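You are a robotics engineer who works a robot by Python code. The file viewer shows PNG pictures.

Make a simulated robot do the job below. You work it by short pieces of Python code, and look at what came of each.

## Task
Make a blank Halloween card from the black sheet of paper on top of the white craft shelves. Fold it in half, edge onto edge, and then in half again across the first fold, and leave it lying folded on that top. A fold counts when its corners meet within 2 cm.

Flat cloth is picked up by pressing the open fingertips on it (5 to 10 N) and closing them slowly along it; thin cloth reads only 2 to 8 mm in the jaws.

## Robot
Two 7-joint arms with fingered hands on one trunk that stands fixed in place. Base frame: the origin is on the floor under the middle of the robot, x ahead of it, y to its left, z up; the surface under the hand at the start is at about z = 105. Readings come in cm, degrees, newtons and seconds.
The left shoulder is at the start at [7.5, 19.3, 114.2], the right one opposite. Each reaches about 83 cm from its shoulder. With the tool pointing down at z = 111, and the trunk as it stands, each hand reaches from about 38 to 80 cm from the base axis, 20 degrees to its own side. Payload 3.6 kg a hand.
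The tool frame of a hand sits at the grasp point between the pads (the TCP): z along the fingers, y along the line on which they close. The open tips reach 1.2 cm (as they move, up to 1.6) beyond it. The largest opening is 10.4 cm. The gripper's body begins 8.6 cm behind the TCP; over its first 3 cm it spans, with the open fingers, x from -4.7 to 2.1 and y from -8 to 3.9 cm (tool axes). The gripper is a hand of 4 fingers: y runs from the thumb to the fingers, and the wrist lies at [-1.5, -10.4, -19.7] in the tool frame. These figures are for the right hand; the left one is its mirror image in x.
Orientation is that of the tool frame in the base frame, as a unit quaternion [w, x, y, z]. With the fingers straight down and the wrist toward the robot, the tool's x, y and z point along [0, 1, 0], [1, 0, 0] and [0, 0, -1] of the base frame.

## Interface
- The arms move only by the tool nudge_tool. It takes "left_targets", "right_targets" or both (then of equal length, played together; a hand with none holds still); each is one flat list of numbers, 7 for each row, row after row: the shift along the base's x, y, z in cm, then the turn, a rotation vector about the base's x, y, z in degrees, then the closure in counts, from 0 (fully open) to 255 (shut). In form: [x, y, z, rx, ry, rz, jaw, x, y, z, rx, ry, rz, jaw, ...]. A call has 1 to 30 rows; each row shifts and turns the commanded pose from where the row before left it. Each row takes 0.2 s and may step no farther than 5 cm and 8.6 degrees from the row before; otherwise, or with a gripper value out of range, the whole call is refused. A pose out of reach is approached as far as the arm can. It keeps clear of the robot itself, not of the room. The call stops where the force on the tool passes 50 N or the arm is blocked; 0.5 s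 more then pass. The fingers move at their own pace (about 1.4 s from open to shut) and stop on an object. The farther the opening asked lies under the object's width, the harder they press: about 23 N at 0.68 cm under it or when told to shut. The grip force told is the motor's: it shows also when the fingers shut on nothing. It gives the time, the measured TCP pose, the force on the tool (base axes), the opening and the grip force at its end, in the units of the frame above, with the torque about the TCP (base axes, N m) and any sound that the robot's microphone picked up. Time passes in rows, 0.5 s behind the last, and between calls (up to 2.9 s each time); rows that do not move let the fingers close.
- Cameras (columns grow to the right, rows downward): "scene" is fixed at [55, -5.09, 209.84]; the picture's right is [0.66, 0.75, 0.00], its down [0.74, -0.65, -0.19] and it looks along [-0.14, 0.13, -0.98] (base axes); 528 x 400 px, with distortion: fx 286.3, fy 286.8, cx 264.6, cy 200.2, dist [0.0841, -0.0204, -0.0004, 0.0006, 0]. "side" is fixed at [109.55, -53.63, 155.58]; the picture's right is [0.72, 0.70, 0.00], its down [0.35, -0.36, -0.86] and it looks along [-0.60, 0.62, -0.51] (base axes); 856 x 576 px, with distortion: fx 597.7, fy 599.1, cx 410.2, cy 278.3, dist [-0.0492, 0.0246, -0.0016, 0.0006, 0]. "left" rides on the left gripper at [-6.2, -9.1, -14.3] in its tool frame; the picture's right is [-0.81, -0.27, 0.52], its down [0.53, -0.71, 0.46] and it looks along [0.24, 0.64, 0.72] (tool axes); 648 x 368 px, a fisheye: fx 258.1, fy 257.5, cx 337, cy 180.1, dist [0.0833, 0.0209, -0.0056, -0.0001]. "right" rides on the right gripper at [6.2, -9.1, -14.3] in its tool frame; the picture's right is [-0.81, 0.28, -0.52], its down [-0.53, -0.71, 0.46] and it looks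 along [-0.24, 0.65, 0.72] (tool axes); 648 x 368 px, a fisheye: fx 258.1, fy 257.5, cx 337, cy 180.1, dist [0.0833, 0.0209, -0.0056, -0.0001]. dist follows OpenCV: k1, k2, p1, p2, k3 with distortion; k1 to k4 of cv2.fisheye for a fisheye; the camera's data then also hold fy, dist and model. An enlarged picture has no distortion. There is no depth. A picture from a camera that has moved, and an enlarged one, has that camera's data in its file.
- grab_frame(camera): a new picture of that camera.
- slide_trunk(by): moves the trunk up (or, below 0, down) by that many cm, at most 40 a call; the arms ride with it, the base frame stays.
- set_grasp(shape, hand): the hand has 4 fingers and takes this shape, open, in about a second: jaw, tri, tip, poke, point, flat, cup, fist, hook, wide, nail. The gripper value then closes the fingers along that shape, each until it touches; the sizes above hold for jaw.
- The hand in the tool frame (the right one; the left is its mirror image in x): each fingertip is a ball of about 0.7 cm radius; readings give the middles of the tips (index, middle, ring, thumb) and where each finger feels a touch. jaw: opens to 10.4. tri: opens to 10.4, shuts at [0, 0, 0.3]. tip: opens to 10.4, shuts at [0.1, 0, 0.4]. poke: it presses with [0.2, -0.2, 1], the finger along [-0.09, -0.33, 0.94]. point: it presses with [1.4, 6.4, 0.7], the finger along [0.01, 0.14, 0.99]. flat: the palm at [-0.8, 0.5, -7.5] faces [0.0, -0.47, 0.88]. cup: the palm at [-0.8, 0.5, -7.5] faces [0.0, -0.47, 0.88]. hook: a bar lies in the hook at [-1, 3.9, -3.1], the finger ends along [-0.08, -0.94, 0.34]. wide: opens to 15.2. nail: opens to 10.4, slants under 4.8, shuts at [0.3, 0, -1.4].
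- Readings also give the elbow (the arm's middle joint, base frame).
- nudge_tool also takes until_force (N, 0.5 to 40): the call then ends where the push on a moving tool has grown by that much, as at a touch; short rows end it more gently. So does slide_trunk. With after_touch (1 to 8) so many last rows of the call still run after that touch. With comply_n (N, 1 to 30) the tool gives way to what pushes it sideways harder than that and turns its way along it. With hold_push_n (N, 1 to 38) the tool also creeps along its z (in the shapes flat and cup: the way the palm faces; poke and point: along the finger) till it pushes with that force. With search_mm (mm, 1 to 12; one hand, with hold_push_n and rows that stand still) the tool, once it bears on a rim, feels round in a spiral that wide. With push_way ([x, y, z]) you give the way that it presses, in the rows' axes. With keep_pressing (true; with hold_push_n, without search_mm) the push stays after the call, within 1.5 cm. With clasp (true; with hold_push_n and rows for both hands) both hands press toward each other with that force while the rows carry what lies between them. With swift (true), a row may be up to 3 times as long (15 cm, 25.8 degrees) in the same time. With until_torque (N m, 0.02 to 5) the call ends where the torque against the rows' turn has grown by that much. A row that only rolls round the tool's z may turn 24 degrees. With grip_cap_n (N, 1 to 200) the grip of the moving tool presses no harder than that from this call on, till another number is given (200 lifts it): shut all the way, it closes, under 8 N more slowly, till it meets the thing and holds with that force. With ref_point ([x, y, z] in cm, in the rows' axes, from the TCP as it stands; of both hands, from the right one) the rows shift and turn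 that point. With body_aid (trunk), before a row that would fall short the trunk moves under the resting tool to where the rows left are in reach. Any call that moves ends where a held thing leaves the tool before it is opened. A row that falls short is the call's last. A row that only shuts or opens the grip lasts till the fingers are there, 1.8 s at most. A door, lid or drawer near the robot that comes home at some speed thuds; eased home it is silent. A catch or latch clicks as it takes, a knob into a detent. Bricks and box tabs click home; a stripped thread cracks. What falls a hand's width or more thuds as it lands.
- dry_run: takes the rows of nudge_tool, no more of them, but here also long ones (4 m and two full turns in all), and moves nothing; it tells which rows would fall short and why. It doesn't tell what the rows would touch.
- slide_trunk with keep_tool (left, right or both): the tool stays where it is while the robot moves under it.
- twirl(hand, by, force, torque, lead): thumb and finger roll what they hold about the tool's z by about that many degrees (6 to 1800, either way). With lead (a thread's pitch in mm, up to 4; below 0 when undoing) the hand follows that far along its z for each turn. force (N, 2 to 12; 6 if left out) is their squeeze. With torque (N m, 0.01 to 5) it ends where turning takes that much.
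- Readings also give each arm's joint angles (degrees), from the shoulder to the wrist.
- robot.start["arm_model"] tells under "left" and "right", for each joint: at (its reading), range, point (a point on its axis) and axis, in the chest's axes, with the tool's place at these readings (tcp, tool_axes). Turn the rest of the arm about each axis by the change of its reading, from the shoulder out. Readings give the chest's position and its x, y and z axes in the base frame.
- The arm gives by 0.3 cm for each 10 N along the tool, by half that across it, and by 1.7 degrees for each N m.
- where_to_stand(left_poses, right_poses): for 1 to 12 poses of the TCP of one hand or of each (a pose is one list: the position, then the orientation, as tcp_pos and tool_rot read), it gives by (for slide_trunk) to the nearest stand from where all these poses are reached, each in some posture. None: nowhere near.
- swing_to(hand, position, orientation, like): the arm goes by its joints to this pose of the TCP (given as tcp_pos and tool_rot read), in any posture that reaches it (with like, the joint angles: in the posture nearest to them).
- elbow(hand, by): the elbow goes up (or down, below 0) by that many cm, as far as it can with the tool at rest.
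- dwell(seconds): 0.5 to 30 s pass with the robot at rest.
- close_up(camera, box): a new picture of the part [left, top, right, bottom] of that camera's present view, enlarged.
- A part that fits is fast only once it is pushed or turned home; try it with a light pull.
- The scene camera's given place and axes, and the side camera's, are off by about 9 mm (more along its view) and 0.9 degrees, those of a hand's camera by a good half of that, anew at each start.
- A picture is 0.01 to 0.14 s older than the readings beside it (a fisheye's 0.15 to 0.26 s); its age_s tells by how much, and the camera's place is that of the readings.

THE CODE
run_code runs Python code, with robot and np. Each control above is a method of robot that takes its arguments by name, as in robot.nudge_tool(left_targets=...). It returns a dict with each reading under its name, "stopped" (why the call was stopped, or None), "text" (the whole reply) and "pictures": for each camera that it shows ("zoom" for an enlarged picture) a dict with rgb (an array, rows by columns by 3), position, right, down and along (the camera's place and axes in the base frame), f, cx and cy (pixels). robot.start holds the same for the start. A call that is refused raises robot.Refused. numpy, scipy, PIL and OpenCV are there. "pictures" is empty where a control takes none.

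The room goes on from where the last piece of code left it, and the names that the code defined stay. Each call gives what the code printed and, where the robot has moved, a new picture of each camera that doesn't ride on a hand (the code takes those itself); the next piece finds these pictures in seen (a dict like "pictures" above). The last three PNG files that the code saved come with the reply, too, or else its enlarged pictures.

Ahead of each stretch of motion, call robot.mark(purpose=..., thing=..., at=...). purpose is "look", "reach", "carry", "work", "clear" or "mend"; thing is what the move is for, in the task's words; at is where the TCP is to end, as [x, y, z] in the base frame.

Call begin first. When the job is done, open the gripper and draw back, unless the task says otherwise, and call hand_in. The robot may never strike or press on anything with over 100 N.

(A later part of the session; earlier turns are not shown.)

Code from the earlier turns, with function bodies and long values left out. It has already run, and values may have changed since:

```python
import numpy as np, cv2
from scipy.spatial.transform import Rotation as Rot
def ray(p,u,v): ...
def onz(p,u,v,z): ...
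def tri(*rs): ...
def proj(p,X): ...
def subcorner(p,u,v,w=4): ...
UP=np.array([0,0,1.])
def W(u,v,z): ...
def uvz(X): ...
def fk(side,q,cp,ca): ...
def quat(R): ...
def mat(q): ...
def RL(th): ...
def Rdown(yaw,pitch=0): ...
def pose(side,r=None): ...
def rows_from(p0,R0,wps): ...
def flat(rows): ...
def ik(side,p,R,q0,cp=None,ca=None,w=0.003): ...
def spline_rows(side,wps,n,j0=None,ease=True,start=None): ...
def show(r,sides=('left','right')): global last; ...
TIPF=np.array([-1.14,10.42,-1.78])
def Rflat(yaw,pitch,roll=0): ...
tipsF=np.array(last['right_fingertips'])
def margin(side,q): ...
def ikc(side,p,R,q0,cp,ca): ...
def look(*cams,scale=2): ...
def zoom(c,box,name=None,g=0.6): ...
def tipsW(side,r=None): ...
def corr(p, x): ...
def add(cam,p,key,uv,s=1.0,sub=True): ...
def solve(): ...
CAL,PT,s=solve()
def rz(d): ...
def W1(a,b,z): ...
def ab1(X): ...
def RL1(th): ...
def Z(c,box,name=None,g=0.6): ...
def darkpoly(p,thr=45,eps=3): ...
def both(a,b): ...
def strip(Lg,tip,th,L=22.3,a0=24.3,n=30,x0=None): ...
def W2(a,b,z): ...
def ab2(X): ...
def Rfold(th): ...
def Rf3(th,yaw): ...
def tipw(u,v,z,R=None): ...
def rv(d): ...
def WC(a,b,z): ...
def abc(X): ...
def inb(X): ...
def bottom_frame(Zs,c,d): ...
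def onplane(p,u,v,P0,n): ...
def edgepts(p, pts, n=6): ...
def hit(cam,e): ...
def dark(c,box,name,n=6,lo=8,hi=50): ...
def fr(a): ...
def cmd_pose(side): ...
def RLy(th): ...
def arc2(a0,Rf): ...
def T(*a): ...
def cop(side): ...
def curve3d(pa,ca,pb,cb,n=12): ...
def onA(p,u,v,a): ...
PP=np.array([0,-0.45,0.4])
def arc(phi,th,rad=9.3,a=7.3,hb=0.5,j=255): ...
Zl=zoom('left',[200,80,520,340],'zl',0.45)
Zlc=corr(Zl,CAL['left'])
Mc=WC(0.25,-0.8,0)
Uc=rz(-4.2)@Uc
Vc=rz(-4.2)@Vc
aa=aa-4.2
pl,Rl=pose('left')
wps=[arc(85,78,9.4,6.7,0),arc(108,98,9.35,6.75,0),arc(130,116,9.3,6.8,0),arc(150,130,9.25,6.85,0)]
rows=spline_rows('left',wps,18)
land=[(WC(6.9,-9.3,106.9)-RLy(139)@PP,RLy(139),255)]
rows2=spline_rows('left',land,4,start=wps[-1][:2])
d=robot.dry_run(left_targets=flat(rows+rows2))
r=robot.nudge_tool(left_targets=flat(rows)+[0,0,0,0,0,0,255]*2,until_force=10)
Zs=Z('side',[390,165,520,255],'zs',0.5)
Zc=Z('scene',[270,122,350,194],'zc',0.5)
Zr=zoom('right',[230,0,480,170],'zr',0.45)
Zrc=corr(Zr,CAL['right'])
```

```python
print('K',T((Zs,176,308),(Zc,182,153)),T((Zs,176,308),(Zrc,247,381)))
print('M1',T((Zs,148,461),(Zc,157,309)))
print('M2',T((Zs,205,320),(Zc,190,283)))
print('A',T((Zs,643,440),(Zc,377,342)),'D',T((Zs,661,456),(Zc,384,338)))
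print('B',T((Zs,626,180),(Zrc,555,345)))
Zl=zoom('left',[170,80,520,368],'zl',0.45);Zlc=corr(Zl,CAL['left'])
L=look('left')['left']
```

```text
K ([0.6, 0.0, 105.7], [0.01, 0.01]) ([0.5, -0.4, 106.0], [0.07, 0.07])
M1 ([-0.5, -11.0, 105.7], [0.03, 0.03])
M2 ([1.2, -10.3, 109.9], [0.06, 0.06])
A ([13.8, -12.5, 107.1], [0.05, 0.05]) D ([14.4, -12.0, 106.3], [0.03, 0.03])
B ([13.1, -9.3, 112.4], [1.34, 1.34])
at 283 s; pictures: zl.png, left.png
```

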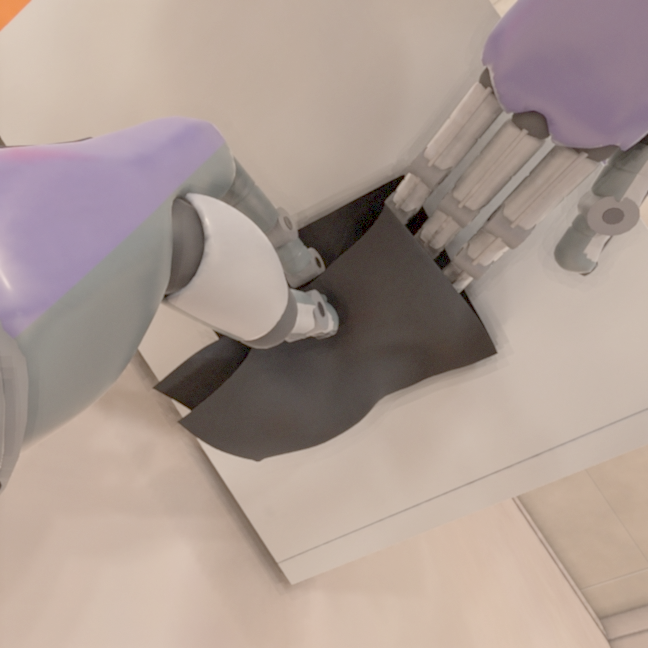

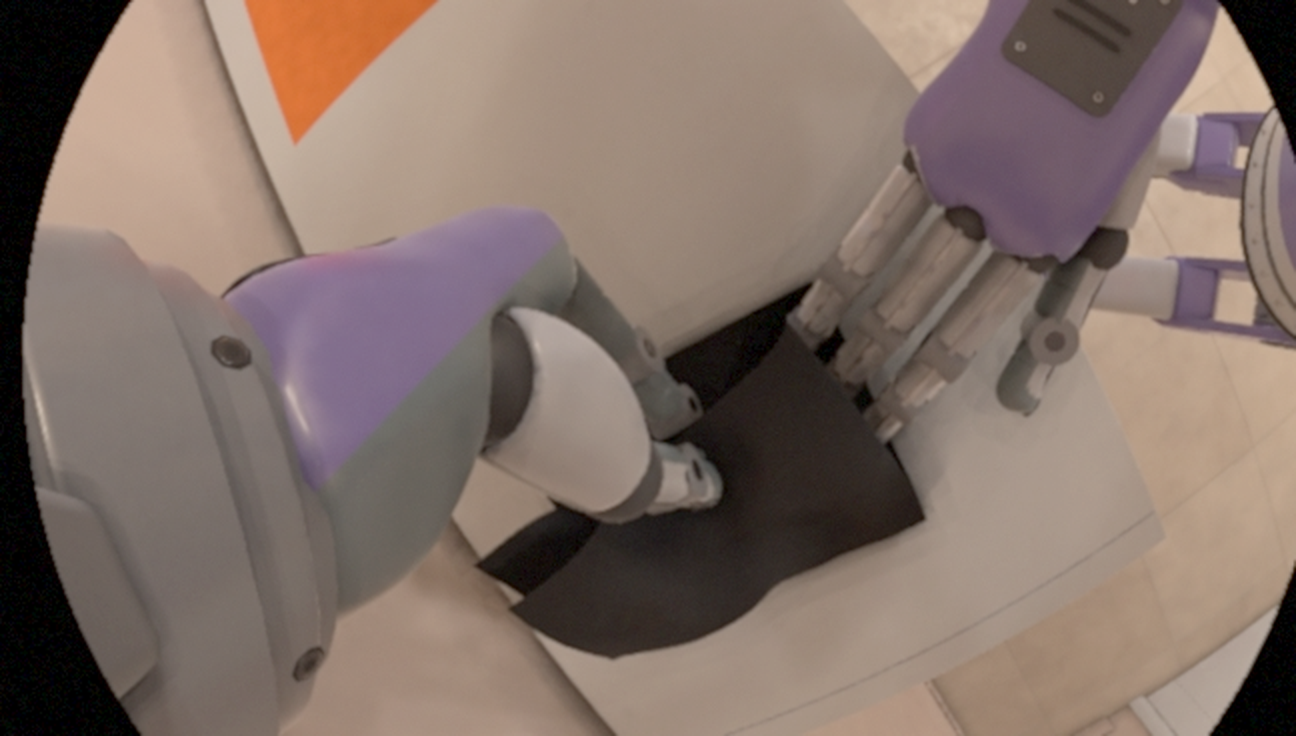

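```python
print('B',T((Zs,626,180),(Zlc,154,388)))
print('C',T((Zrc,602,235),(Zlc,179,421)))
print('M2',T((Zs,205,320),(Zlc,385,205)),T((Zc,190,283),(Zlc,385,205)))
print('M1',T((Zs,148,461),(Zlc,404,175)))
print('K',T((Zs,176,308),(Zlc,497,352)))
for q in [(497,352),(440,375),(380,400),(330,440),(260,461)]:
    print(q,[abc(onz(Zlc,*q,z)).round(1).tolist() for z in (106,108,110)])
```

```text
B ([13.3, -9.2, 113.8], [0.03, 0.03])
C ([11.2, -8.2, 115.7], [0.22, 0.22])
M2 ([1.1, -10.3, 109.9], [0.04, 0.04]) ([1.1, -10.3, 110.1], [0.1, 0.1])
M1 ([-0.6, -10.9, 105.7], [0.05, 0.05])
K ([0.5, 0.2, 105.6], [0.02, 0.02])
(497, 352) [[0.5, 0.0, 106.0], [0.5, -1.0, 108.0], [0.5, -2.1, 110.0]]
(440, 375) [[3.8, -0.3, 106.0], [3.5, -1.3, 108.0], [3.2, -2.3, 110.0]]
(380, 400) [[7.7, -0.5, 106.0], [7.0, -1.5, 108.0], [6.3, -2.5, 110.0]]
(330, 440) [[11.9, 0.3, 106.0], [10.8, -0.8, 108.0], [9.7, -1.8, 110.0]]
(260, 461) [[16.9, -0.5, 106.0], [15.4, -1.5, 108.0], [13.8, -2.5, 110.0]]
at 283 s; pictures: none, as the robot has not moved
```

```python
Mc=WC(0.4,0.1,0);Uc=rz(-4.7)@Uc;Vc=rz(-4.7)@Vc;aa=aa-4.7
pl,Rl=pose('left');print(abc(pl+Rl@PP),aa,uvz(Mc))
Rld=RLy(135)
land=[(WC(6.85,-9.3,107.0)-Rld@PP,Rld,255)]
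print(abc(land[0][0]))
rows=spline_rows('left',land,6)
d=robot.dry_run(left_targets=flat(rows));print(d['text'][:200])
robot.mark(purpose='work',thing='black sheet: second fold, edge onto edge',at=land[-1][0].round(1).tolist())
r=robot.nudge_tool(left_targets=flat(rows),until_force=9);show(r,('left',))
r=robot.nudge_tool(left_targets=[0,0,0,0,0,0,255]*5,hold_push_n=10,push_way=[0,0,-1],keep_pressing=True);show(r)
print(abc(pose('left')[0]),abc(tipsW('left')).round(1),abc(tipsW('right')).round(1),abc(cop('left')))
Zs=Z('side',[390,165,520,255],'zs',0.5)
Zr=zoom('right',[230,0,480,170],'zr',0.45);Zrc=corr(Zr,CAL['right'])
Zl=zoom('left',[170,80,520,368],'zl',0.45);Zlc=corr(Zl,CAL['left'])
```

```text
[  6.93  -7.61 109.97] -7.37061705308795 [3.31 6.41 0.  ]
[  6.85  -9.9  106.96]
every row is in reach
left fingertips at the last pose, as now bent (base frame): [[44.1, 24.8, 106.5], [45.4, 25.9, 106.3], [46.8, 26.8, 106.8], [44.0, 25.9, 107.4]]
t 284.5 stopped None
left tcp uvz [ 13.98  11.98 107.01] F [0.3, 0.5, 1.7] T [0.05, 0.06, -0.05] gap 0.0 grip 9.3 q [-14.4, 139.8, 49.9, 95.2, 121.1, -89.4, -9.4] elbow [ -7.94   9.12 131.02]
   tips [[13.8, 11.47, 106.6], [13.96, 13.14, 106.49], [14.4, 14.67, 106.92], [12.9, 12.17, 107.5]]
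  | right_still pressing with: 16
  | right_touch: [-, [-1.23, 10.5, -1.32], [-3.38, 9.77, -1.96], -]
  | left joints allow a turn about the tool's z of: [50.0, -80.0]
  | chest position: [5.77, -0.15, 115.28]
t 285.8 stopped None
left tcp uvz [ 14.17  12.11 106.59] F [0.6, 0.8, 6.7] T [0.07, 0.05, 0.0] gap 0.0 grip 9.9 q [-14.8, 139.7, 49.7, 95.6, 120.7, -88.8, -9.2] elbow [ -7.62   9.12 130.87]
   tips [[13.98, 11.6, 106.18], [14.15, 13.27, 106.07], [14.59, 14.79, 106.51], [13.08, 12.3, 107.07]]
right tcp uvz [ 11.15  -2.31 102.35] F [1.1, -1.0, 17.1] T [1.27, -1.18, -0.09] gap 0.03 grip 0.1 q [134.2, 17.4, -91.6, 126.7, -112.6, 48.3, -114.4] elbow [ 43.1  -30.14 121.76]
   tips [[8.42, 6.37, 106.45], [10.11, 7.89, 105.71], [12.57, 7.72, 105.75], [7.07, 1.65, 108.6]]
  | left_mean force: [0.98, 0.39, 3.84]
  | left_still pressing with: 10
  | left_touch: [-, [1.05, 2.25, 0.02], -, -]
  | right_mean force: [0.58, -1.43, 17.69]
  | right_still pressing with: 16
  | right_touch: [-, [-1.21, 10.52, -1.34], [-3.42, 9.77, -1.84], -]
  | left joints allow a turn about the tool's z of: [60.0, -80.0]
  | chest position: [5.75, -0.14, 115.29]
[  7.04 -10.03 106.59] [[  6.5  -9.9 106.2]
 [  8.2  -9.9 106.1]
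 [  9.8 -10.1 106.5]
 [  7.1  -8.9 107.1]] [[  0.6  -5.1 106.4]
 [  2.3  -6.6 105.7]
 [  2.5  -9.  105.7]
 [ -4.2  -4.3 108.6]] [  6.91  -8.8  105.05]
at 286 s; pictures: scene, side, zs.png, zr.png, zl.png
```

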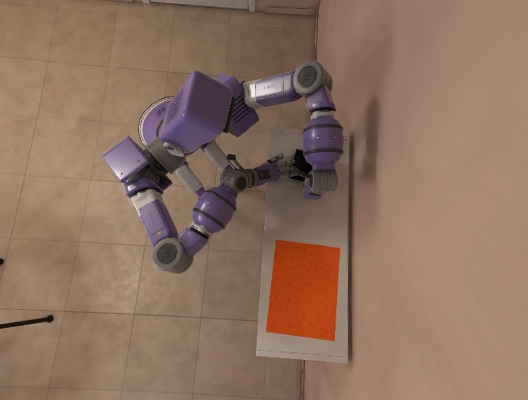

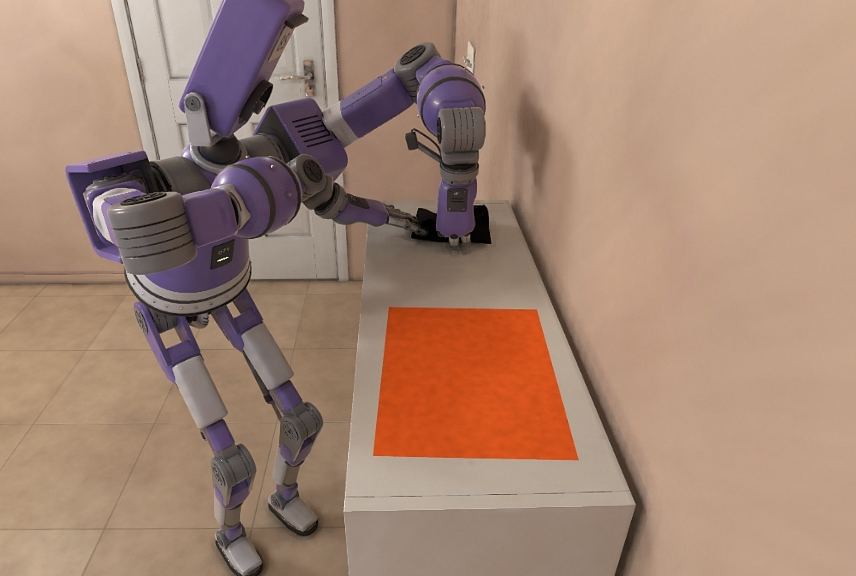

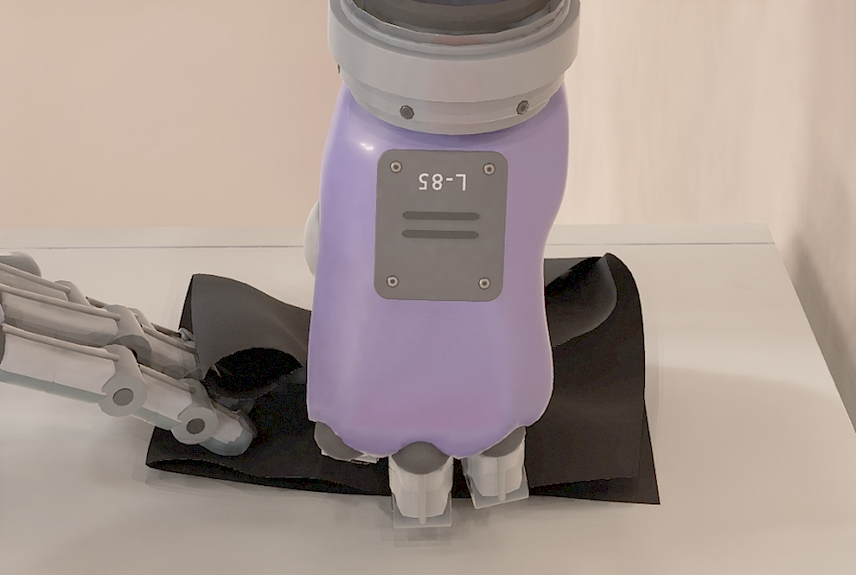

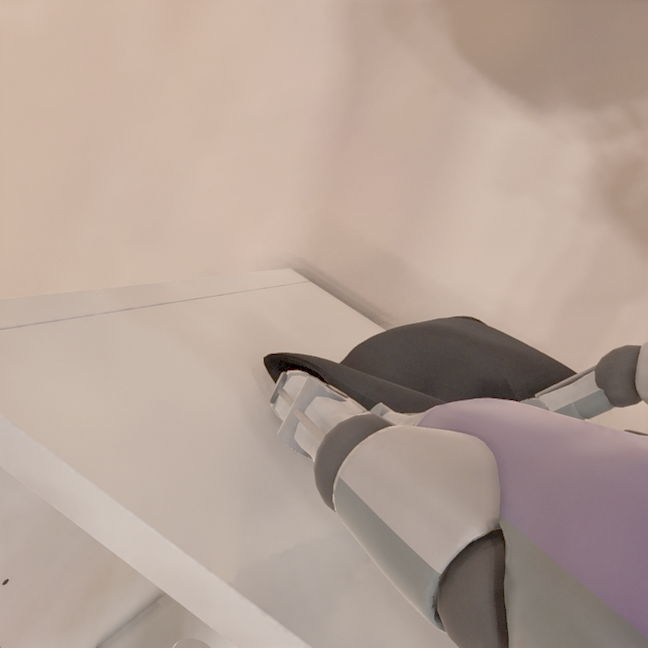

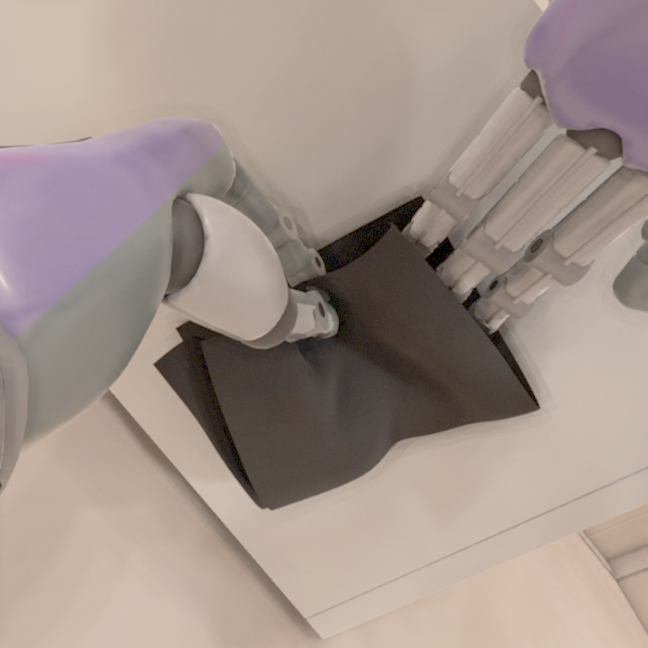

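```python
Zc=Z('scene',[270,122,350,194],'zc',0.5)
print('K',T((Zs,193,274),(Zlc,540,408)),T((Zs,193,274),(Zrc,264,358)))
print('M1',T((Zs,146,463),(Zlc,420,197)))
print('M2',T((Zs,205,380),(Zlc,392,223)))
print('D on table',abc(onz(Zs,659,503,105.3)),'A',abc(onz(Zs,638,477,106.0)))
for s in [(659,503),(638,477),(603,258),(612,254),(545,285),(545,345)]:
    for l in [(177,327),(154,363),(200,341),(268,508)]:
        t=T((Zs,*s),(Zlc,*l))
        if t[1][0]<0.5: print(s,l,t)
print('loop top',T((Zrc,468,317),(Zs,612,254)))
Zs2=Z('side',[440,195,510,250],'zs2',0.4)
Zl2=zoom('left',[220,200,360,368],'zl2',0.4)
```

```text
K ([0.6, -0.2, 106.9], [0.08, 0.08]) ([0.7, -0.3, 106.9], [0.09, 0.09])
M1 ([-0.2, -11.0, 105.6], [0.04, 0.04])
M2 ([1.5, -11.1, 108.4], [0.1, 0.1])
D on table [ 14.89 -12.02 105.3 ] A [ 14.25 -11.77 106.  ]
(659, 503) (177, 327) ([14.9, -12.1, 105.3], [0.03, 0.03])
(659, 503) (200, 341) ([14.9, -10.5, 104.4], [0.13, 0.13])
(638, 477) (177, 327) ([14.2, -12.1, 106.2], [0.03, 0.03])
(638, 477) (200, 341) ([14.3, -10.6, 105.3], [0.12, 0.12])
(603, 258) (268, 508) ([13.5, -2.8, 109.1], [0.11, 0.11])
(612, 254) (268, 508) ([13.7, -2.7, 109.1], [0.02, 0.02])
(545, 285) (154, 363) ([11.2, -12.0, 112.1], [0.01, 0.01])
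(545, 345) (177, 327) ([11.2, -12.5, 110.3], [0.2, 0.2])
(545, 345) (200, 341) ([11.2, -11.3, 109.7], [0.27, 0.27])
loop top ([13.6, -4.2, 109.8], [0.04, 0.04])
at 286 s; pictures: zc.png, zs2.png, zl2.png
```

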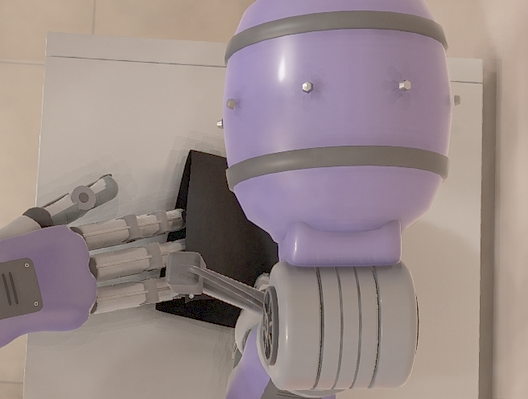

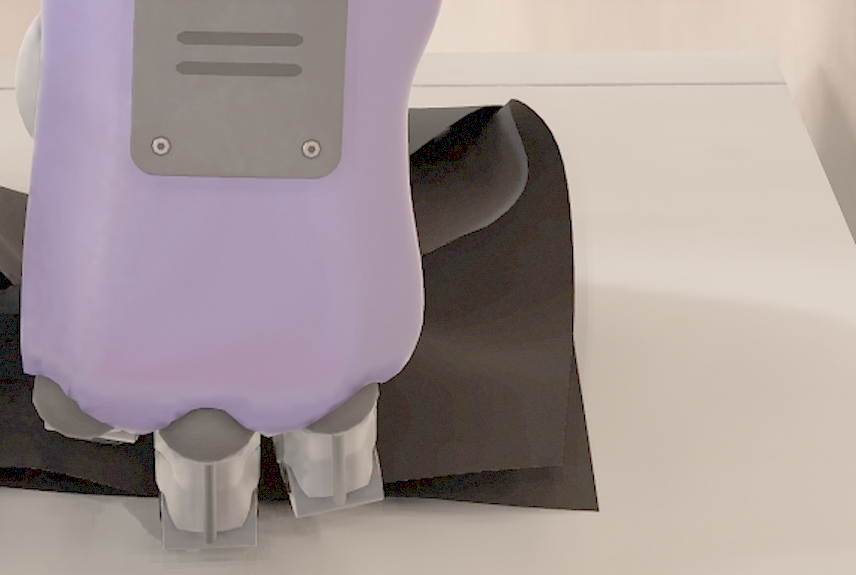

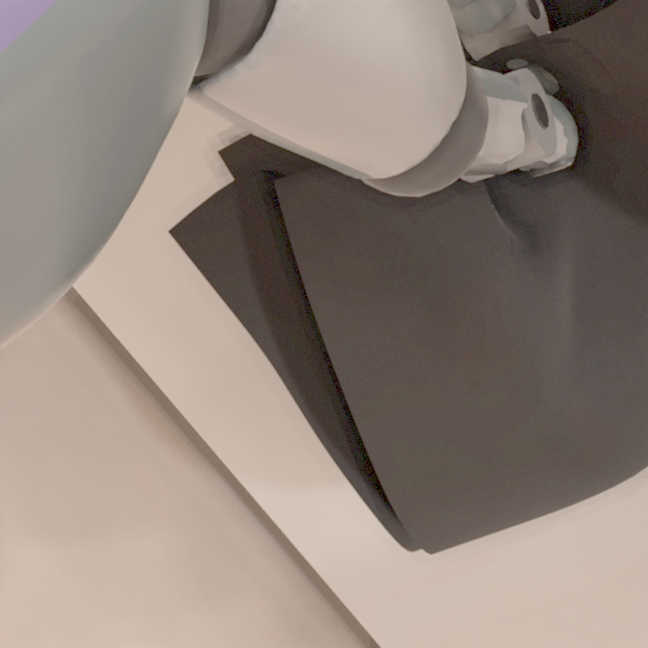

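```python
R1=RLy(135);R2=RLy(120)
dv=Rot.from_matrix(R2@R1.T).as_rotvec(degrees=True);sh=-(R2-R1)@PP;sh[2]=0
rows=[list(sh/4)+list(dv/4)+[255]]*4+[[0,0,0,0,0,0,255]]*3
robot.mark(purpose='work',thing='black sheet: hold edge on edge',at=(pose('left')[0]+sh).round(1).tolist())
r=robot.nudge_tool(left_targets=flat(rows),hold_push_n=12,push_way=[0,0,-1],keep_pressing=True);show(r)
print(abc(pose('left')[0]),abc(tipsW('left')).round(1),abc(tipsW('right')).round(1),abc(cop('left')))
Zs=Z('side',[390,165,520,255],'zs',0.5)
Zl=zoom('left',[170,80,520,368],'zl',0.45);Zlc=corr(Zl,CAL['left'])
Zs2=Z('side',[430,195,510,255],'zs2',0.4)
```

```text
t 287.4 stopped None
left tcp uvz [ 14.03  11.98 106.08] F [0.4, 3.2, 11.7] T [0.16, 0.06, -0.03] gap 0.0 grip 9.4 q [-11.3, 128.4, 51.3, 103.3, 118.7, -79.6, -9.1] elbow [-14.19   9.73 128.92]
   tips [[13.95, 11.45, 105.66], [14.03, 13.09, 105.55], [14.47, 14.66, 106.01], [12.72, 12.1, 106.3]]
right tcp uvz [ 11.08  -2.27 102.16] F [1.3, -2.2, 17.8] T [1.28, -1.25, -0.15] gap 0.03 grip 0.0 q [134.1, 17.5, -91.6, 126.6, -112.6, 48.2, -114.4] elbow [ 43.17 -30.43 121.72]
   tips [[8.35, 6.4, 106.27], [10.04, 7.92, 105.54], [12.5, 7.75, 105.57], [7.0, 1.67, 108.42]]
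  | left_mean force: [-0.63, 3.0, 11.87]
  | left_still pressing with: 12
  | left_touch: [[-0.22, 0.64, 1.19], -, -, -]
  | right_mean force: [0.64, -1.89, 17.51]
  | right_still pressing with: 16
  | right_touch: [-, [-1.22, 10.48, -1.31], [-3.36, 9.73, -1.88], -]
  | left joints allow a turn about the tool's z of: [80.0, -100.0]
  | chest position: [5.57, -0.07, 115.21]
[  6.89  -9.91 106.08] [[  6.4  -9.9 105.7]
 [  8.   -9.8 105.5]
 [  9.6 -10.  106. ]
 [  6.8  -8.6 106.3]] [[  0.6  -5.  106.3]
 [  2.4  -6.5 105.5]
 [  2.5  -8.9 105.6]
 [ -4.2  -4.3 108.4]] [  7.17  -8.73 105.05]
at 287 s; pictures: scene, side, zs.png, zl.png, zs2.png
```

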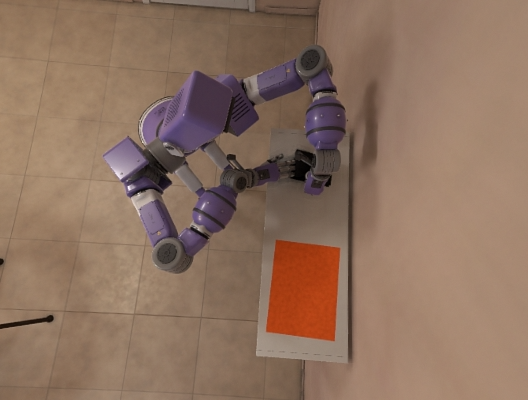

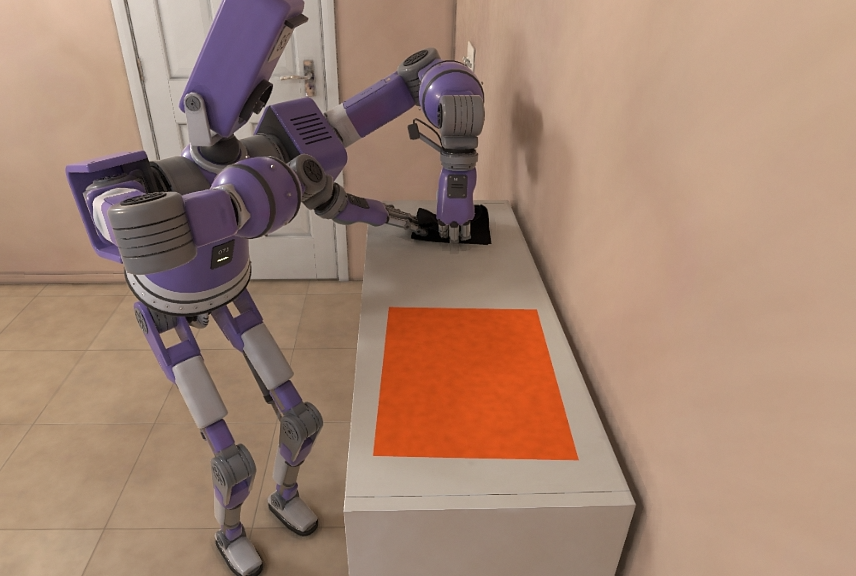

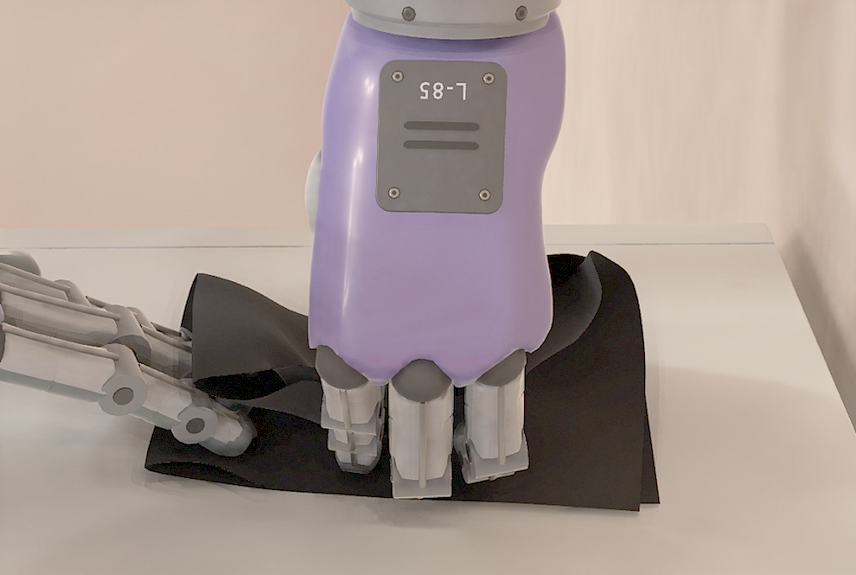

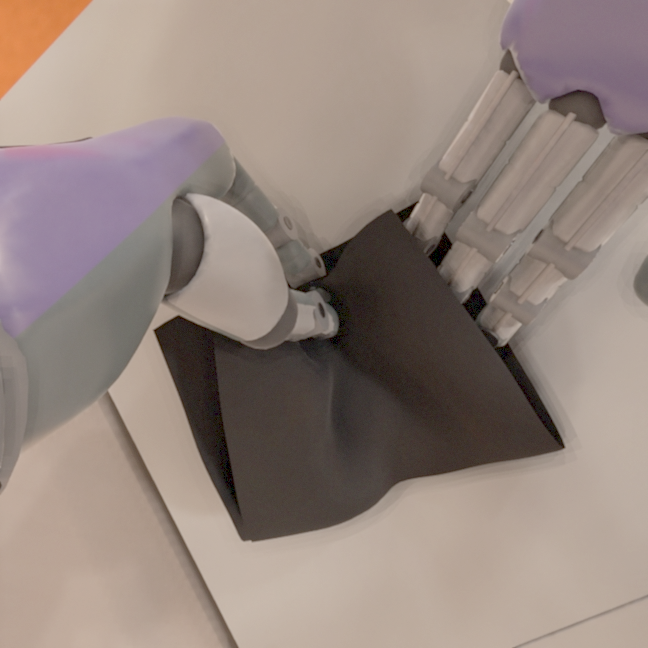

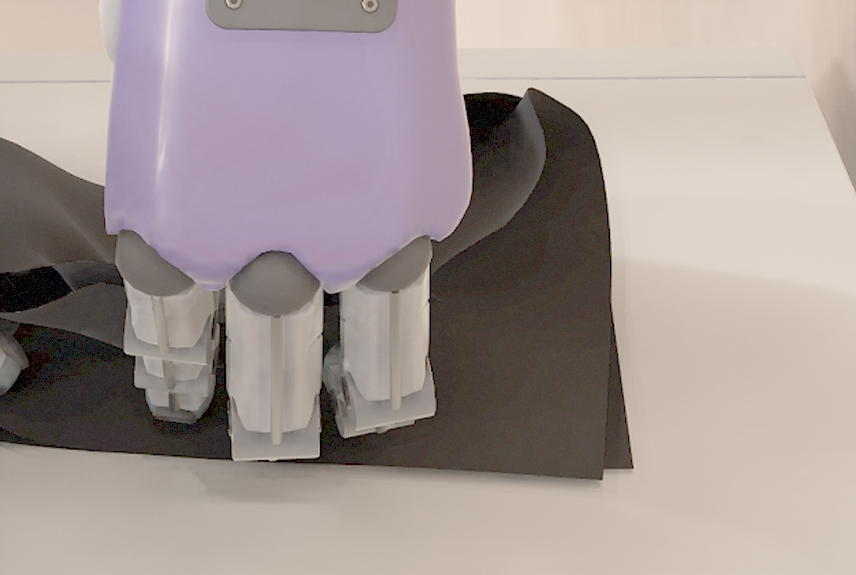

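```python
yawA=np.degrees(np.arctan2(Uc[1],Uc[0]));print(yawA)
pr,Rr_=pose('right');pc,_=cmd_pose('right');print(abc(pr),abc(pc))
def RT(a,b,z,yaw,pit,rol):
    R=Rflat(yaw,pit,rol);return (WC(a,b,z)-R@TIPF,R,0)
RF=Rflat(62,-6,12)
p1=np.array([pr[0],pr[1],103.6])
for yaw,pit,rol in [(37,-20,0),(37,-14,0),(42,-14,3),(42,-8,3)]:
    wps=[(p1,RF,0),(p1-4.6*Uc+0.7*UP,RF,0),RT(-1.5,-5,111,52,(pit-6)/2,7),RT(11.8,-3.7,112,yaw,pit,rol)]
    rows=spline_rows('right',wps,16,start=(pc,RF))
    w2=[RT(12.2,-3.7,110.3,yaw,pit,rol),RT(13.3,-3.6,105.2,yaw,pit,rol)]
    rows2=spline_rows('right',w2,5,start=wps[-1][:2])
    d=robot.dry_run(right_targets=flat(rows+rows2));print(yaw,pit,rol,abc(tipsF@w2[-1][1].T+w2[-1][0]).round(1).tolist());print(d['text'][:700])
```

```text
39.92938294691204
[ -7.61  -8.81 102.16] [ -7.6   -8.78 100.58]
37 -20 0 [[12.3, -1.3, 105.3], [13.3, -3.6, 105.2], [12.2, -5.6, 105.2], [7.7, 2.7, 105.8]]
right hand would fall short: row 11, 12, 13, 14, 15, 16, 17, 18, 19, 20, 21 (row 11: the arm would meet the robot's body; short by 1.8 cm and 3.0 degrees; another posture of the arm reaches the last pose; with body_aid the robot looks for a place from which the rows are in reach)
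right fingertips at the last pose, as now bent (base frame): [[43.1, 35.0, 106.0], [45.3, 33.9, 105.9], [45.9, 31.6, 106.2], [37.8, 34.6, 106.9]]
37 -14 0 [[12.3, -1.3, 105.4], [13.3, -3.6, 105.2], [12.2, -5.6, 105.3], [7.8, 2.6, 106.4]]
every row is in reach
right fingertips at the last pose, as now bent (base frame): [[43.2, 35.0, 106.2], [45.4, 33.9, 105.9], [46.0, 31.6, 106.3], [38.0, 34.7, 107.5]]
42 -14 3 [[12.1, -1.4, 105.5], [13.3, -3.6, 105.2], [12.3, -5.7, 105.2], [7.3, 2.1, 106.7]]
every row is in reach
right fingertips at the last pose, as now bent (base frame): [[43.1, 34.8, 106.3], [45.4, 33.9, 105.9], [46.2, 31.6, 106.2], [38.0, 34.0, 107.7]]
42 -8 3 [[12.1, -1.4, 105.6], [13.3, -3.6, 105.2], [12.4, -5.7, 105.3], [7.5, 2.0, 107.3]]
every row is in reach
right fingertips at the last pose, as now bent (base frame): [[43.1, 34.8, 106.4], [45.3, 33.9, 105.9], [46.2, 31.7, 106.3], [38.1, 34.1, 108.3]]
at 287 s; pictures: scene, side
```

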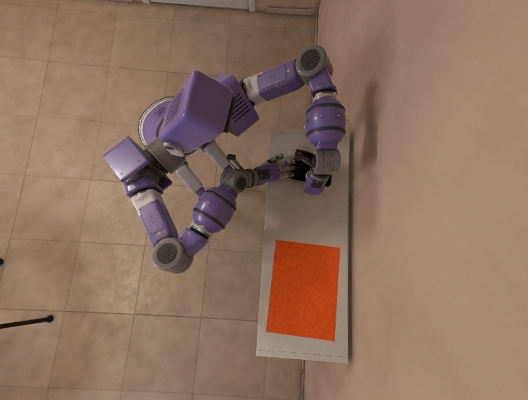

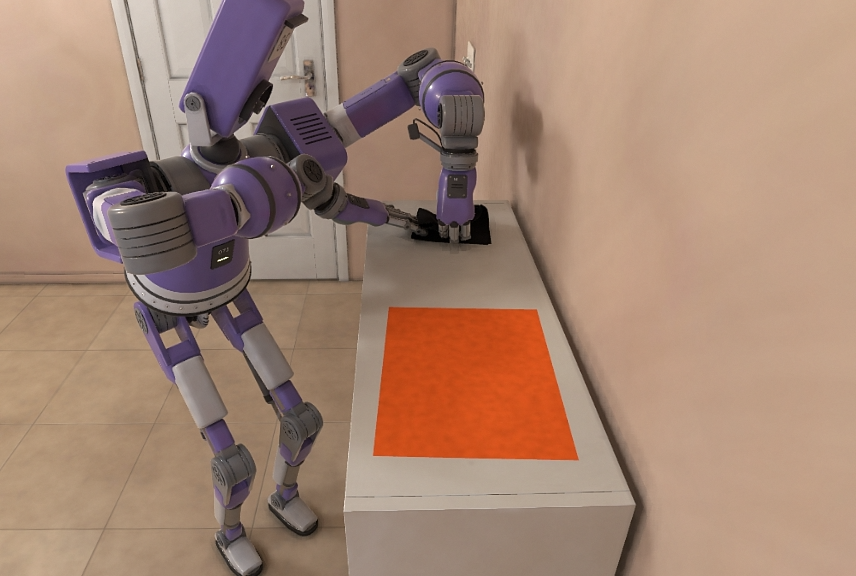

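```python
yaw,pit,rol=38,-12,1
wps=[(p1,RF,0),(p1-4.6*Uc+0.7*UP,RF,0),RT(-1.5,-5,111,52,-8,7),RT(11.6,-3.5,112.2,yaw,pit,rol)]
rows=spline_rows('right',wps,17,start=(pc,RF))
d=robot.dry_run(right_targets=flat(rows));print(d['text'][:200])
robot.mark(purpose='reach',thing='black sheet: crease of the second fold',at=RT(13.3,-3.6,105.7,yaw,pit,rol)[0].round(1).tolist())
r=robot.nudge_tool(right_targets=flat(rows));show(r)
print(abc(pose('left')[0]),abc(tipsW('left')).round(1),abc(tipsW('right')).round(1))
Zs=Z('side',[390,165,520,255],'zs',0.5)
Zl=zoom('left',[170,80,520,368],'zl',0.45);Zlc=corr(Zl,CAL['left'])
Zr=zoom('right',[230,0,520,220],'zr',0.45);Zrc=corr(Zr,CAL['right'])
```

```text
every row is in reach
right fingertips at the last pose, as now bent (base frame): [[41.8, 33.9, 113.3], [44.0, 32.9, 112.9], [44.6, 30.6, 113.3], [36.6, 33.6, 114.8]]
t 291.8 stopped None
left tcp uvz [ 14.06  12.   106.06] F [-2.7, 0.7, 11.0] T [0.14, 0.09, -0.01] gap 0.0 grip 9.1 q [-11.4, 128.4, 51.3, 103.3, 118.8, -79.5, -9.1] elbow [-13.77   9.94 128.97]
   tips [[13.98, 11.48, 105.64], [14.19, 12.99, 105.59], [14.5, 14.69, 105.98], [12.75, 12.13, 106.28]]
right tcp uvz [  5.49   7.72 108.89] F [0.3, 0.1, 0.2] T [0.0, 0.03, -0.01] gap 0.03 grip 0.0 q [150.5, -11.8, -88.1, 101.4, -110.9, 70.3, -93.0] elbow [ 29.43 -21.3  129.36]
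   tips [[5.93, 16.69, 113.23], [8.31, 17.34, 112.94], [10.22, 16.12, 113.1], [2.37, 12.82, 114.72]]
  | left_still pressing with: 12
  | left_touch: [[-0.22, 0.64, 1.06], -, -, -]
  | right joints allow a turn about the tool's z of: [30.0, -50.0]
  | chest position: [5.58, -0.04, 115.36]
[  6.92  -9.94 106.06] [[  6.4  -9.9 105.6]
 [  7.9  -9.9 105.6]
 [  9.6 -10.  106. ]
 [  6.9  -8.6 106.3]] [[ 10.5  -1.3 113.2]
 [ 11.5  -3.6 112.9]
 [ 10.5  -5.6 113.1]
 [  6.2   1.8 114.7]]
at 292 s; pictures: scene, side, zs.png, zl.png, zr.png
```

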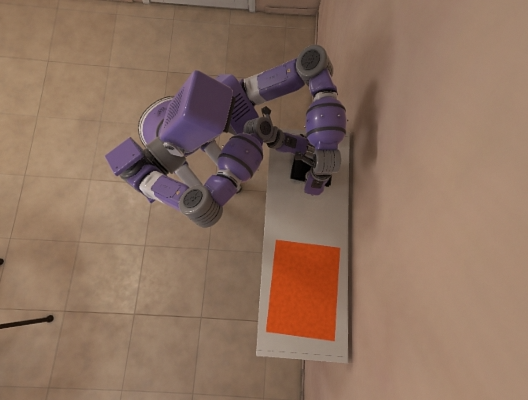

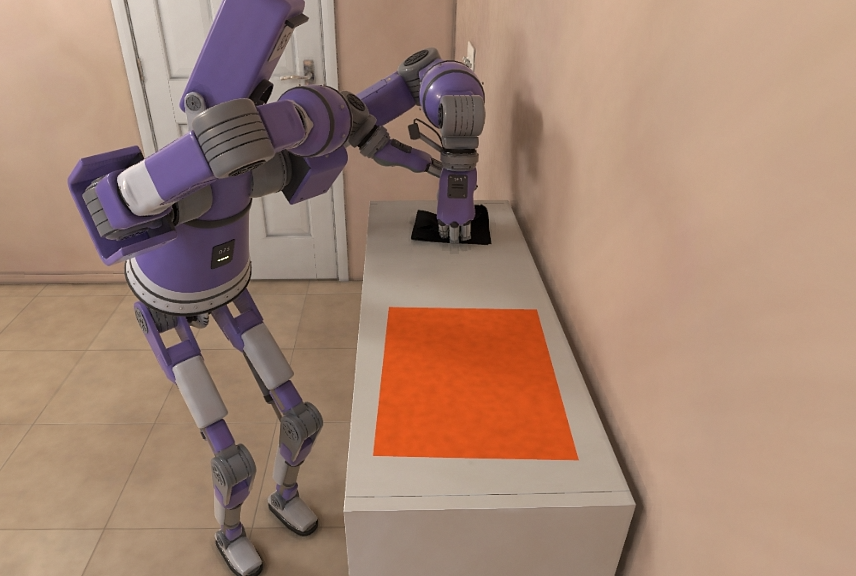

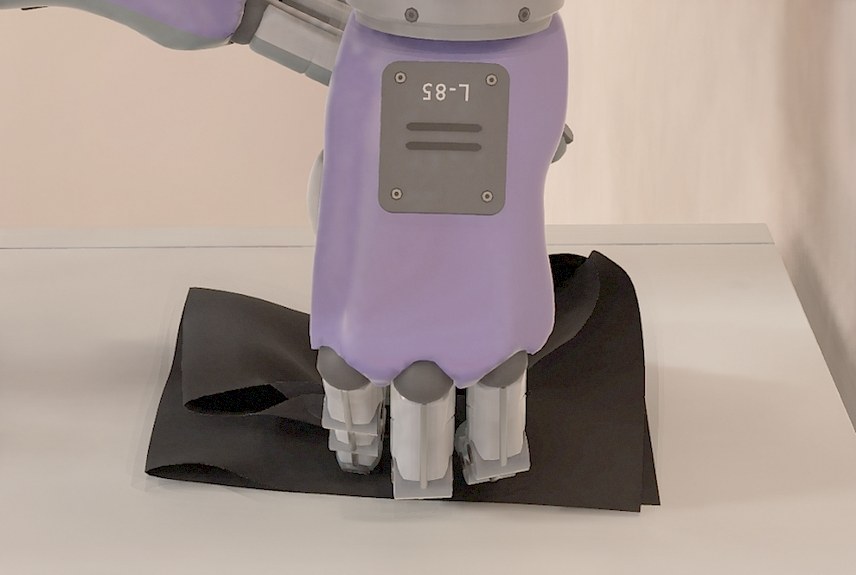

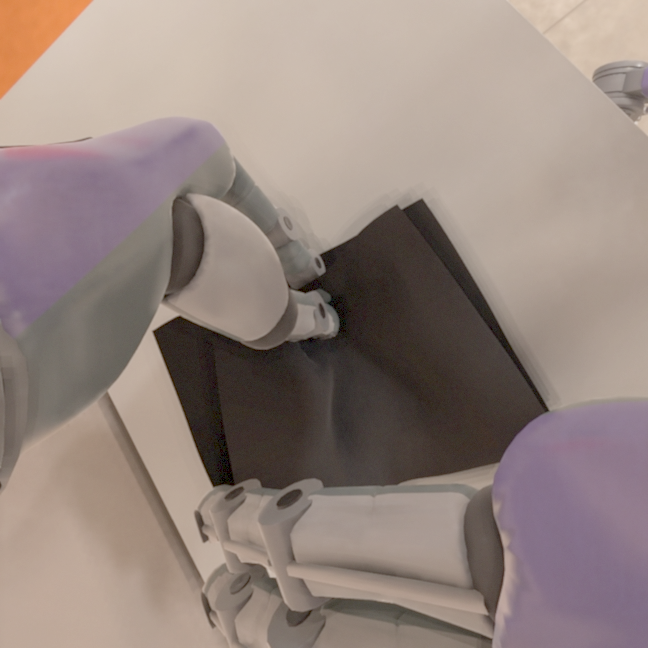

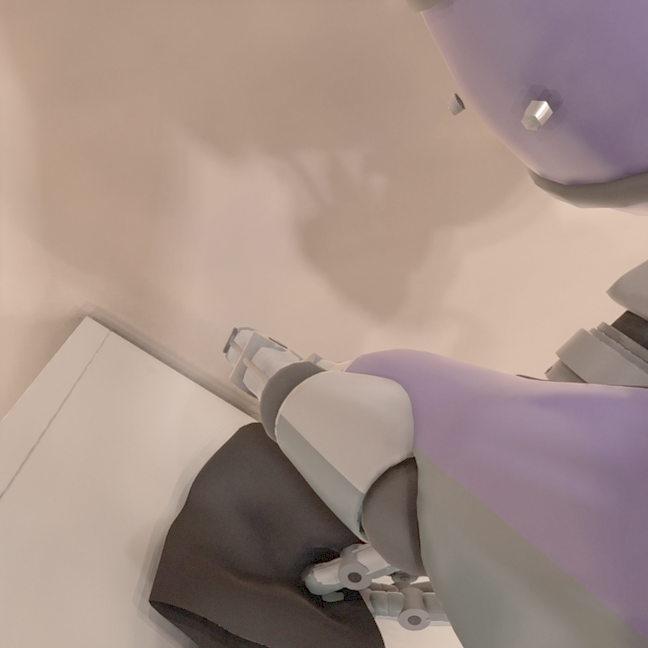

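```python
print('outer',curve3d(Zs,[(594,251),(570,253),(549,254)],Zlc,[(240,540),(232,485),(222,410),(214,340)],n=4))
print('inner',curve3d(Zs,[(600,262),(596,300),(570,335),(540,352)],Zlc,[(243,540),(205,470),(180,400),(154,330)],n=6))
print('K',T((Zs,190,288),(Zrc,149,601)))
print('M1',T((Zs,146,472),(Zlc,422,198)),'M2',T((Zs,183,405),(Zlc,397,205)))
print('loop',T((Zs,594,251),(Zrc,240,428)))
```

```text
outer [[ 13.09  -3.37 109.46   0.  ]
 [ 12.59  -4.17 109.74   0.  ]
 [ 12.1   -4.91 110.02   0.  ]
 [ 11.61  -5.63 110.29   0.  ]]
inner [[ 13.21  -4.64 109.65   0.  ]
 [ 13.04  -6.78 109.82   0.  ]
 [ 12.79  -8.49 109.89   0.  ]
 [ 12.29 -10.56 110.21   0.  ]
 [ 11.85 -11.85 110.39   0.12]
 [ 11.53 -11.91 110.28   0.45]]
K ([0.6, -0.2, 106.5], [0.06, 0.06])
M1 ([-0.2, -11.1, 105.3], [0.1, 0.1]) M2 ([0.9, -11.1, 107.6], [0.07, 0.07])
loop ([13.1, -1.6, 108.5], [0.25, 0.25])
at 292 s; pictures: none, as the robot has not moved
```

```python
w2=[RT(11.5,-3.5,110.6,yaw,pit,rol),RT(12.9,-3.45,108.3,yaw,pit,rol),RT(13.5,-3.4,105.9,yaw,pit,rol)]
rows=spline_rows('right',w2,10)
robot.mark(purpose='work',thing='black sheet: crease of the second fold',at=w2[-1][0].round(1).tolist())
r=robot.nudge_tool(right_targets=flat(rows),until_force=14);show(r,('right',))
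r=robot.nudge_tool(right_targets=[0,0,0,0,0,0,0]*7,hold_push_n=20,push_way=[0,0,-1],keep_pressing=True);show(r)
print(abc(pose('left')[0]),abc(tipsW('left')).round(1),abc(tipsW('right')).round(1),abc(cop('right')))
Zs=Z('side',[390,165,520,255],'zs',0.5)
Zl=zoom('left',[170,80,520,368],'zl',0.45);Zlc=corr(Zl,CAL['left'])
Zr=zoom('right',[230,0,520,220],'zr',0.45);Zrc=corr(Zr,CAL['right'])
```

```text
t 295.2 stopped None
right tcp uvz [  5.64   9.77 102.44] F [-0.1, 0.6, 5.1] T [0.08, -0.31, -0.02] gap 9.59 grip 0.1 q [136.8, -14.9, -92.1, 100.3, -125.3, 72.6, -91.4] elbow [ 30.08 -18.56 123.28]
   tips [[5.99, 18.62, 107.04], [8.33, 19.47, 106.74], [10.41, 18.27, 107.03], [2.52, 14.78, 108.35]]
  | left_still pressing with: 12
  | left_touch: [[-0.28, 0.62, 1.12], -, -, -]
  | right joints allow a turn about the tool's z of: [10.0, -50.0]
  | chest position: [5.57, -0.01, 115.69]
t 297.2 stopped None
left tcp uvz [ 14.04  11.89 106.18] F [0.0, 0.1, 12.9] T [0.06, 0.1, 0.0] gap 0.0 grip 8.9 q [-11.9, 128.4, 51.1, 103.4, 118.7, -78.9, -9.1] elbow [-13.45  10.07 129.35]
   tips [[13.96, 11.37, 105.76], [14.17, 12.88, 105.71], [14.49, 14.58, 106.11], [12.73, 12.02, 106.39]]
right tcp uvz [  5.37   9.97 100.9 ] F [2.3, 3.6, 12.2] T [0.46, -0.88, 0.23] gap 9.59 grip 0.0 q [135.5, -15.4, -94.4, 101.2, -129.3, 71.8, -89.0] elbow [ 30.12 -18.36 122.3 ]
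   tips [[5.62, 18.85, 105.87], [7.93, 19.57, 105.68], [10.08, 18.22, 105.77], [2.16, 14.78, 106.93]]
  | left_mean force: [-1.13, 0.59, 12.06]
  | left_still pressing with: 12
  | left_touch: [[-0.24, 0.57, 1.12], -, -, -]
  | right_mean force: [1.34, 2.67, 10.03]
  | right_still pressing with: 20
  | right joints allow a turn about the tool's z of: [10.0, -50.0]
  | chest position: [5.55, -0.03, 115.69]
[  6.81  -9.93 106.18] [[  6.3  -9.9 105.8]
 [  7.8  -9.9 105.7]
 [  9.5 -10.  106.1]
 [  6.8  -8.6 106.4]] [[ 12.6  -0.7 105.9]
 [ 13.6  -2.9 105.7]
 [ 12.6  -5.2 105.8]
 [  8.2   2.2 106.9]] [ 13.13  -2.88 105.05]
at 297 s; pictures: scene, side, zs.png, zl.png, zr.png
```

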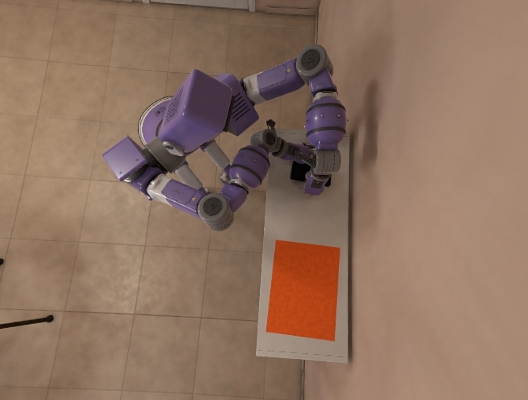

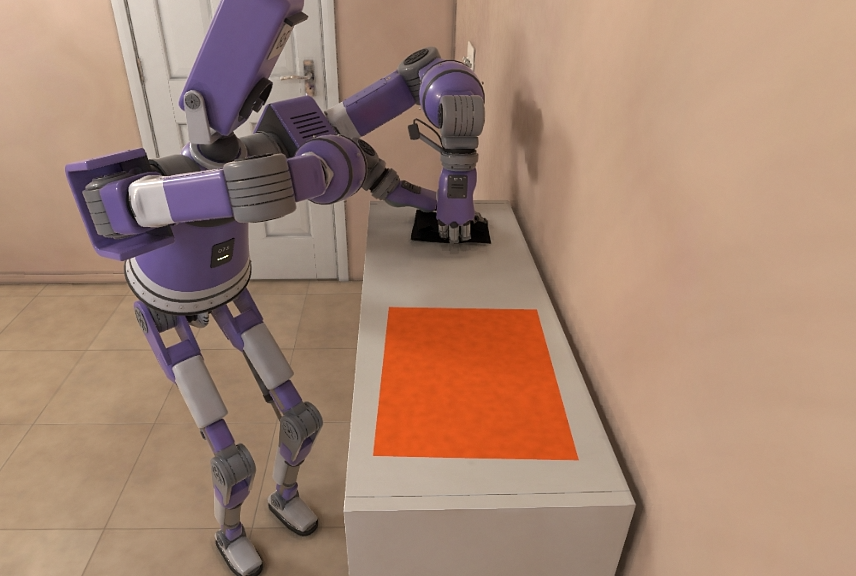

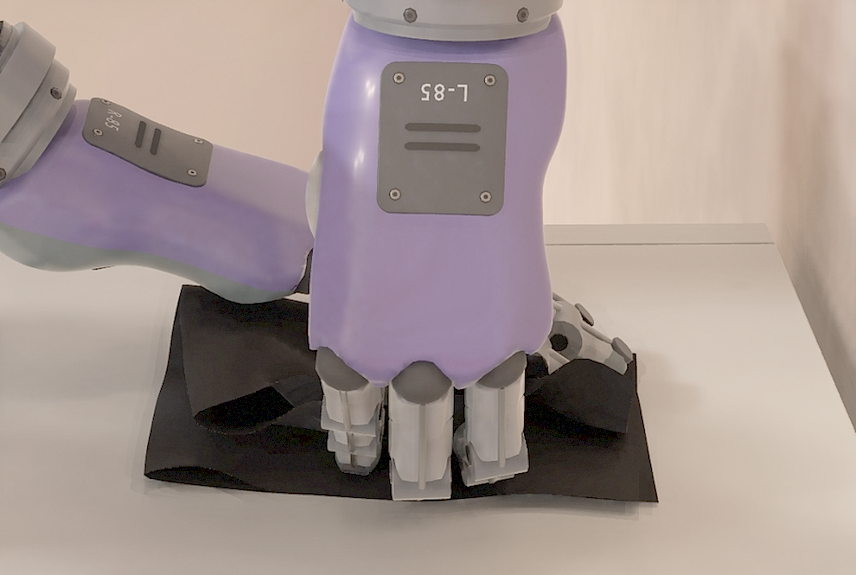

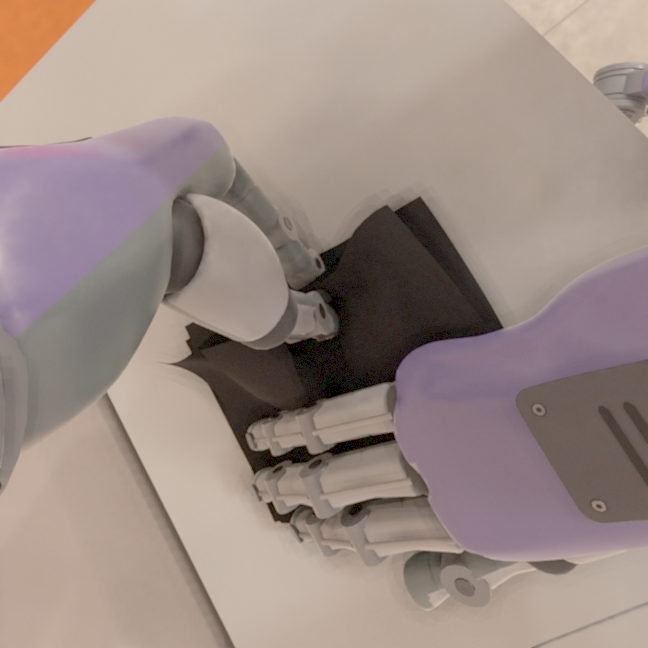

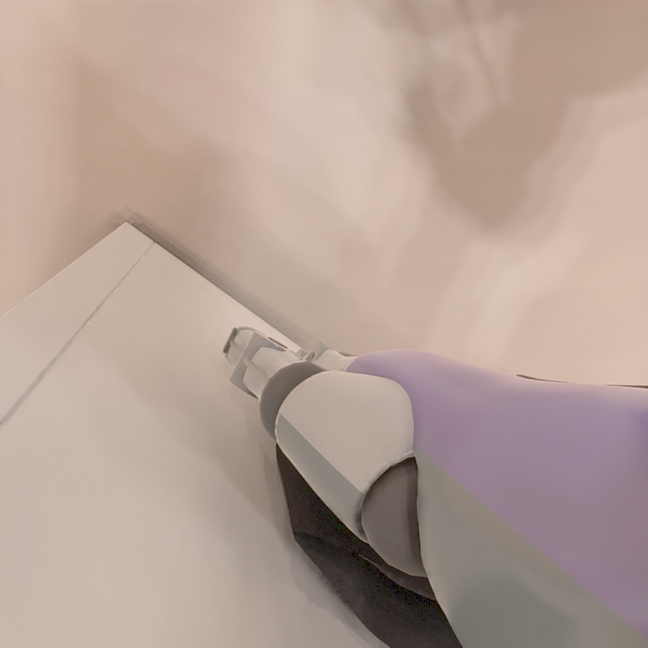

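```python
Zs2=Z('side',[455,205,510,250],'zs2',0.4)
Zl2=zoom('left',[225,190,345,330],'zl2',0.4);Zl2c=corr(Zl2,CAL['left'])
print('B',T((Zs,626,433),(Zlc,163,362)))
print('hinge end',abc(onz(Zlc,274,521,105.4)))
print('K',T((Zs,183,285),(Zrc,294,535)))
print('M1',T((Zs,144,474),(Zlc,420,197)),'M2',T((Zs,194,416),(Zlc,387,206)))
print('D',abc(onz(Zs,657,501,105.3)),'A',abc(onz(Zs,638,502,105.4)))
```

```text
B ([14.3, -10.9, 107.4], [0.53, 0.53])
hinge end [ 14.6   -1.07 105.4 ]
K ([0.3, -0.4, 106.6], [0.05, 0.05])
M1 ([-0.2, -11.2, 105.4], [0.06, 0.06]) M2 ([1.2, -11.4, 107.4], [0.07, 0.07])
D [ 14.84 -11.89 105.3 ] A [ 14.27 -12.19 105.4 ]
at 297 s; pictures: zs2.png, zl2.png
```

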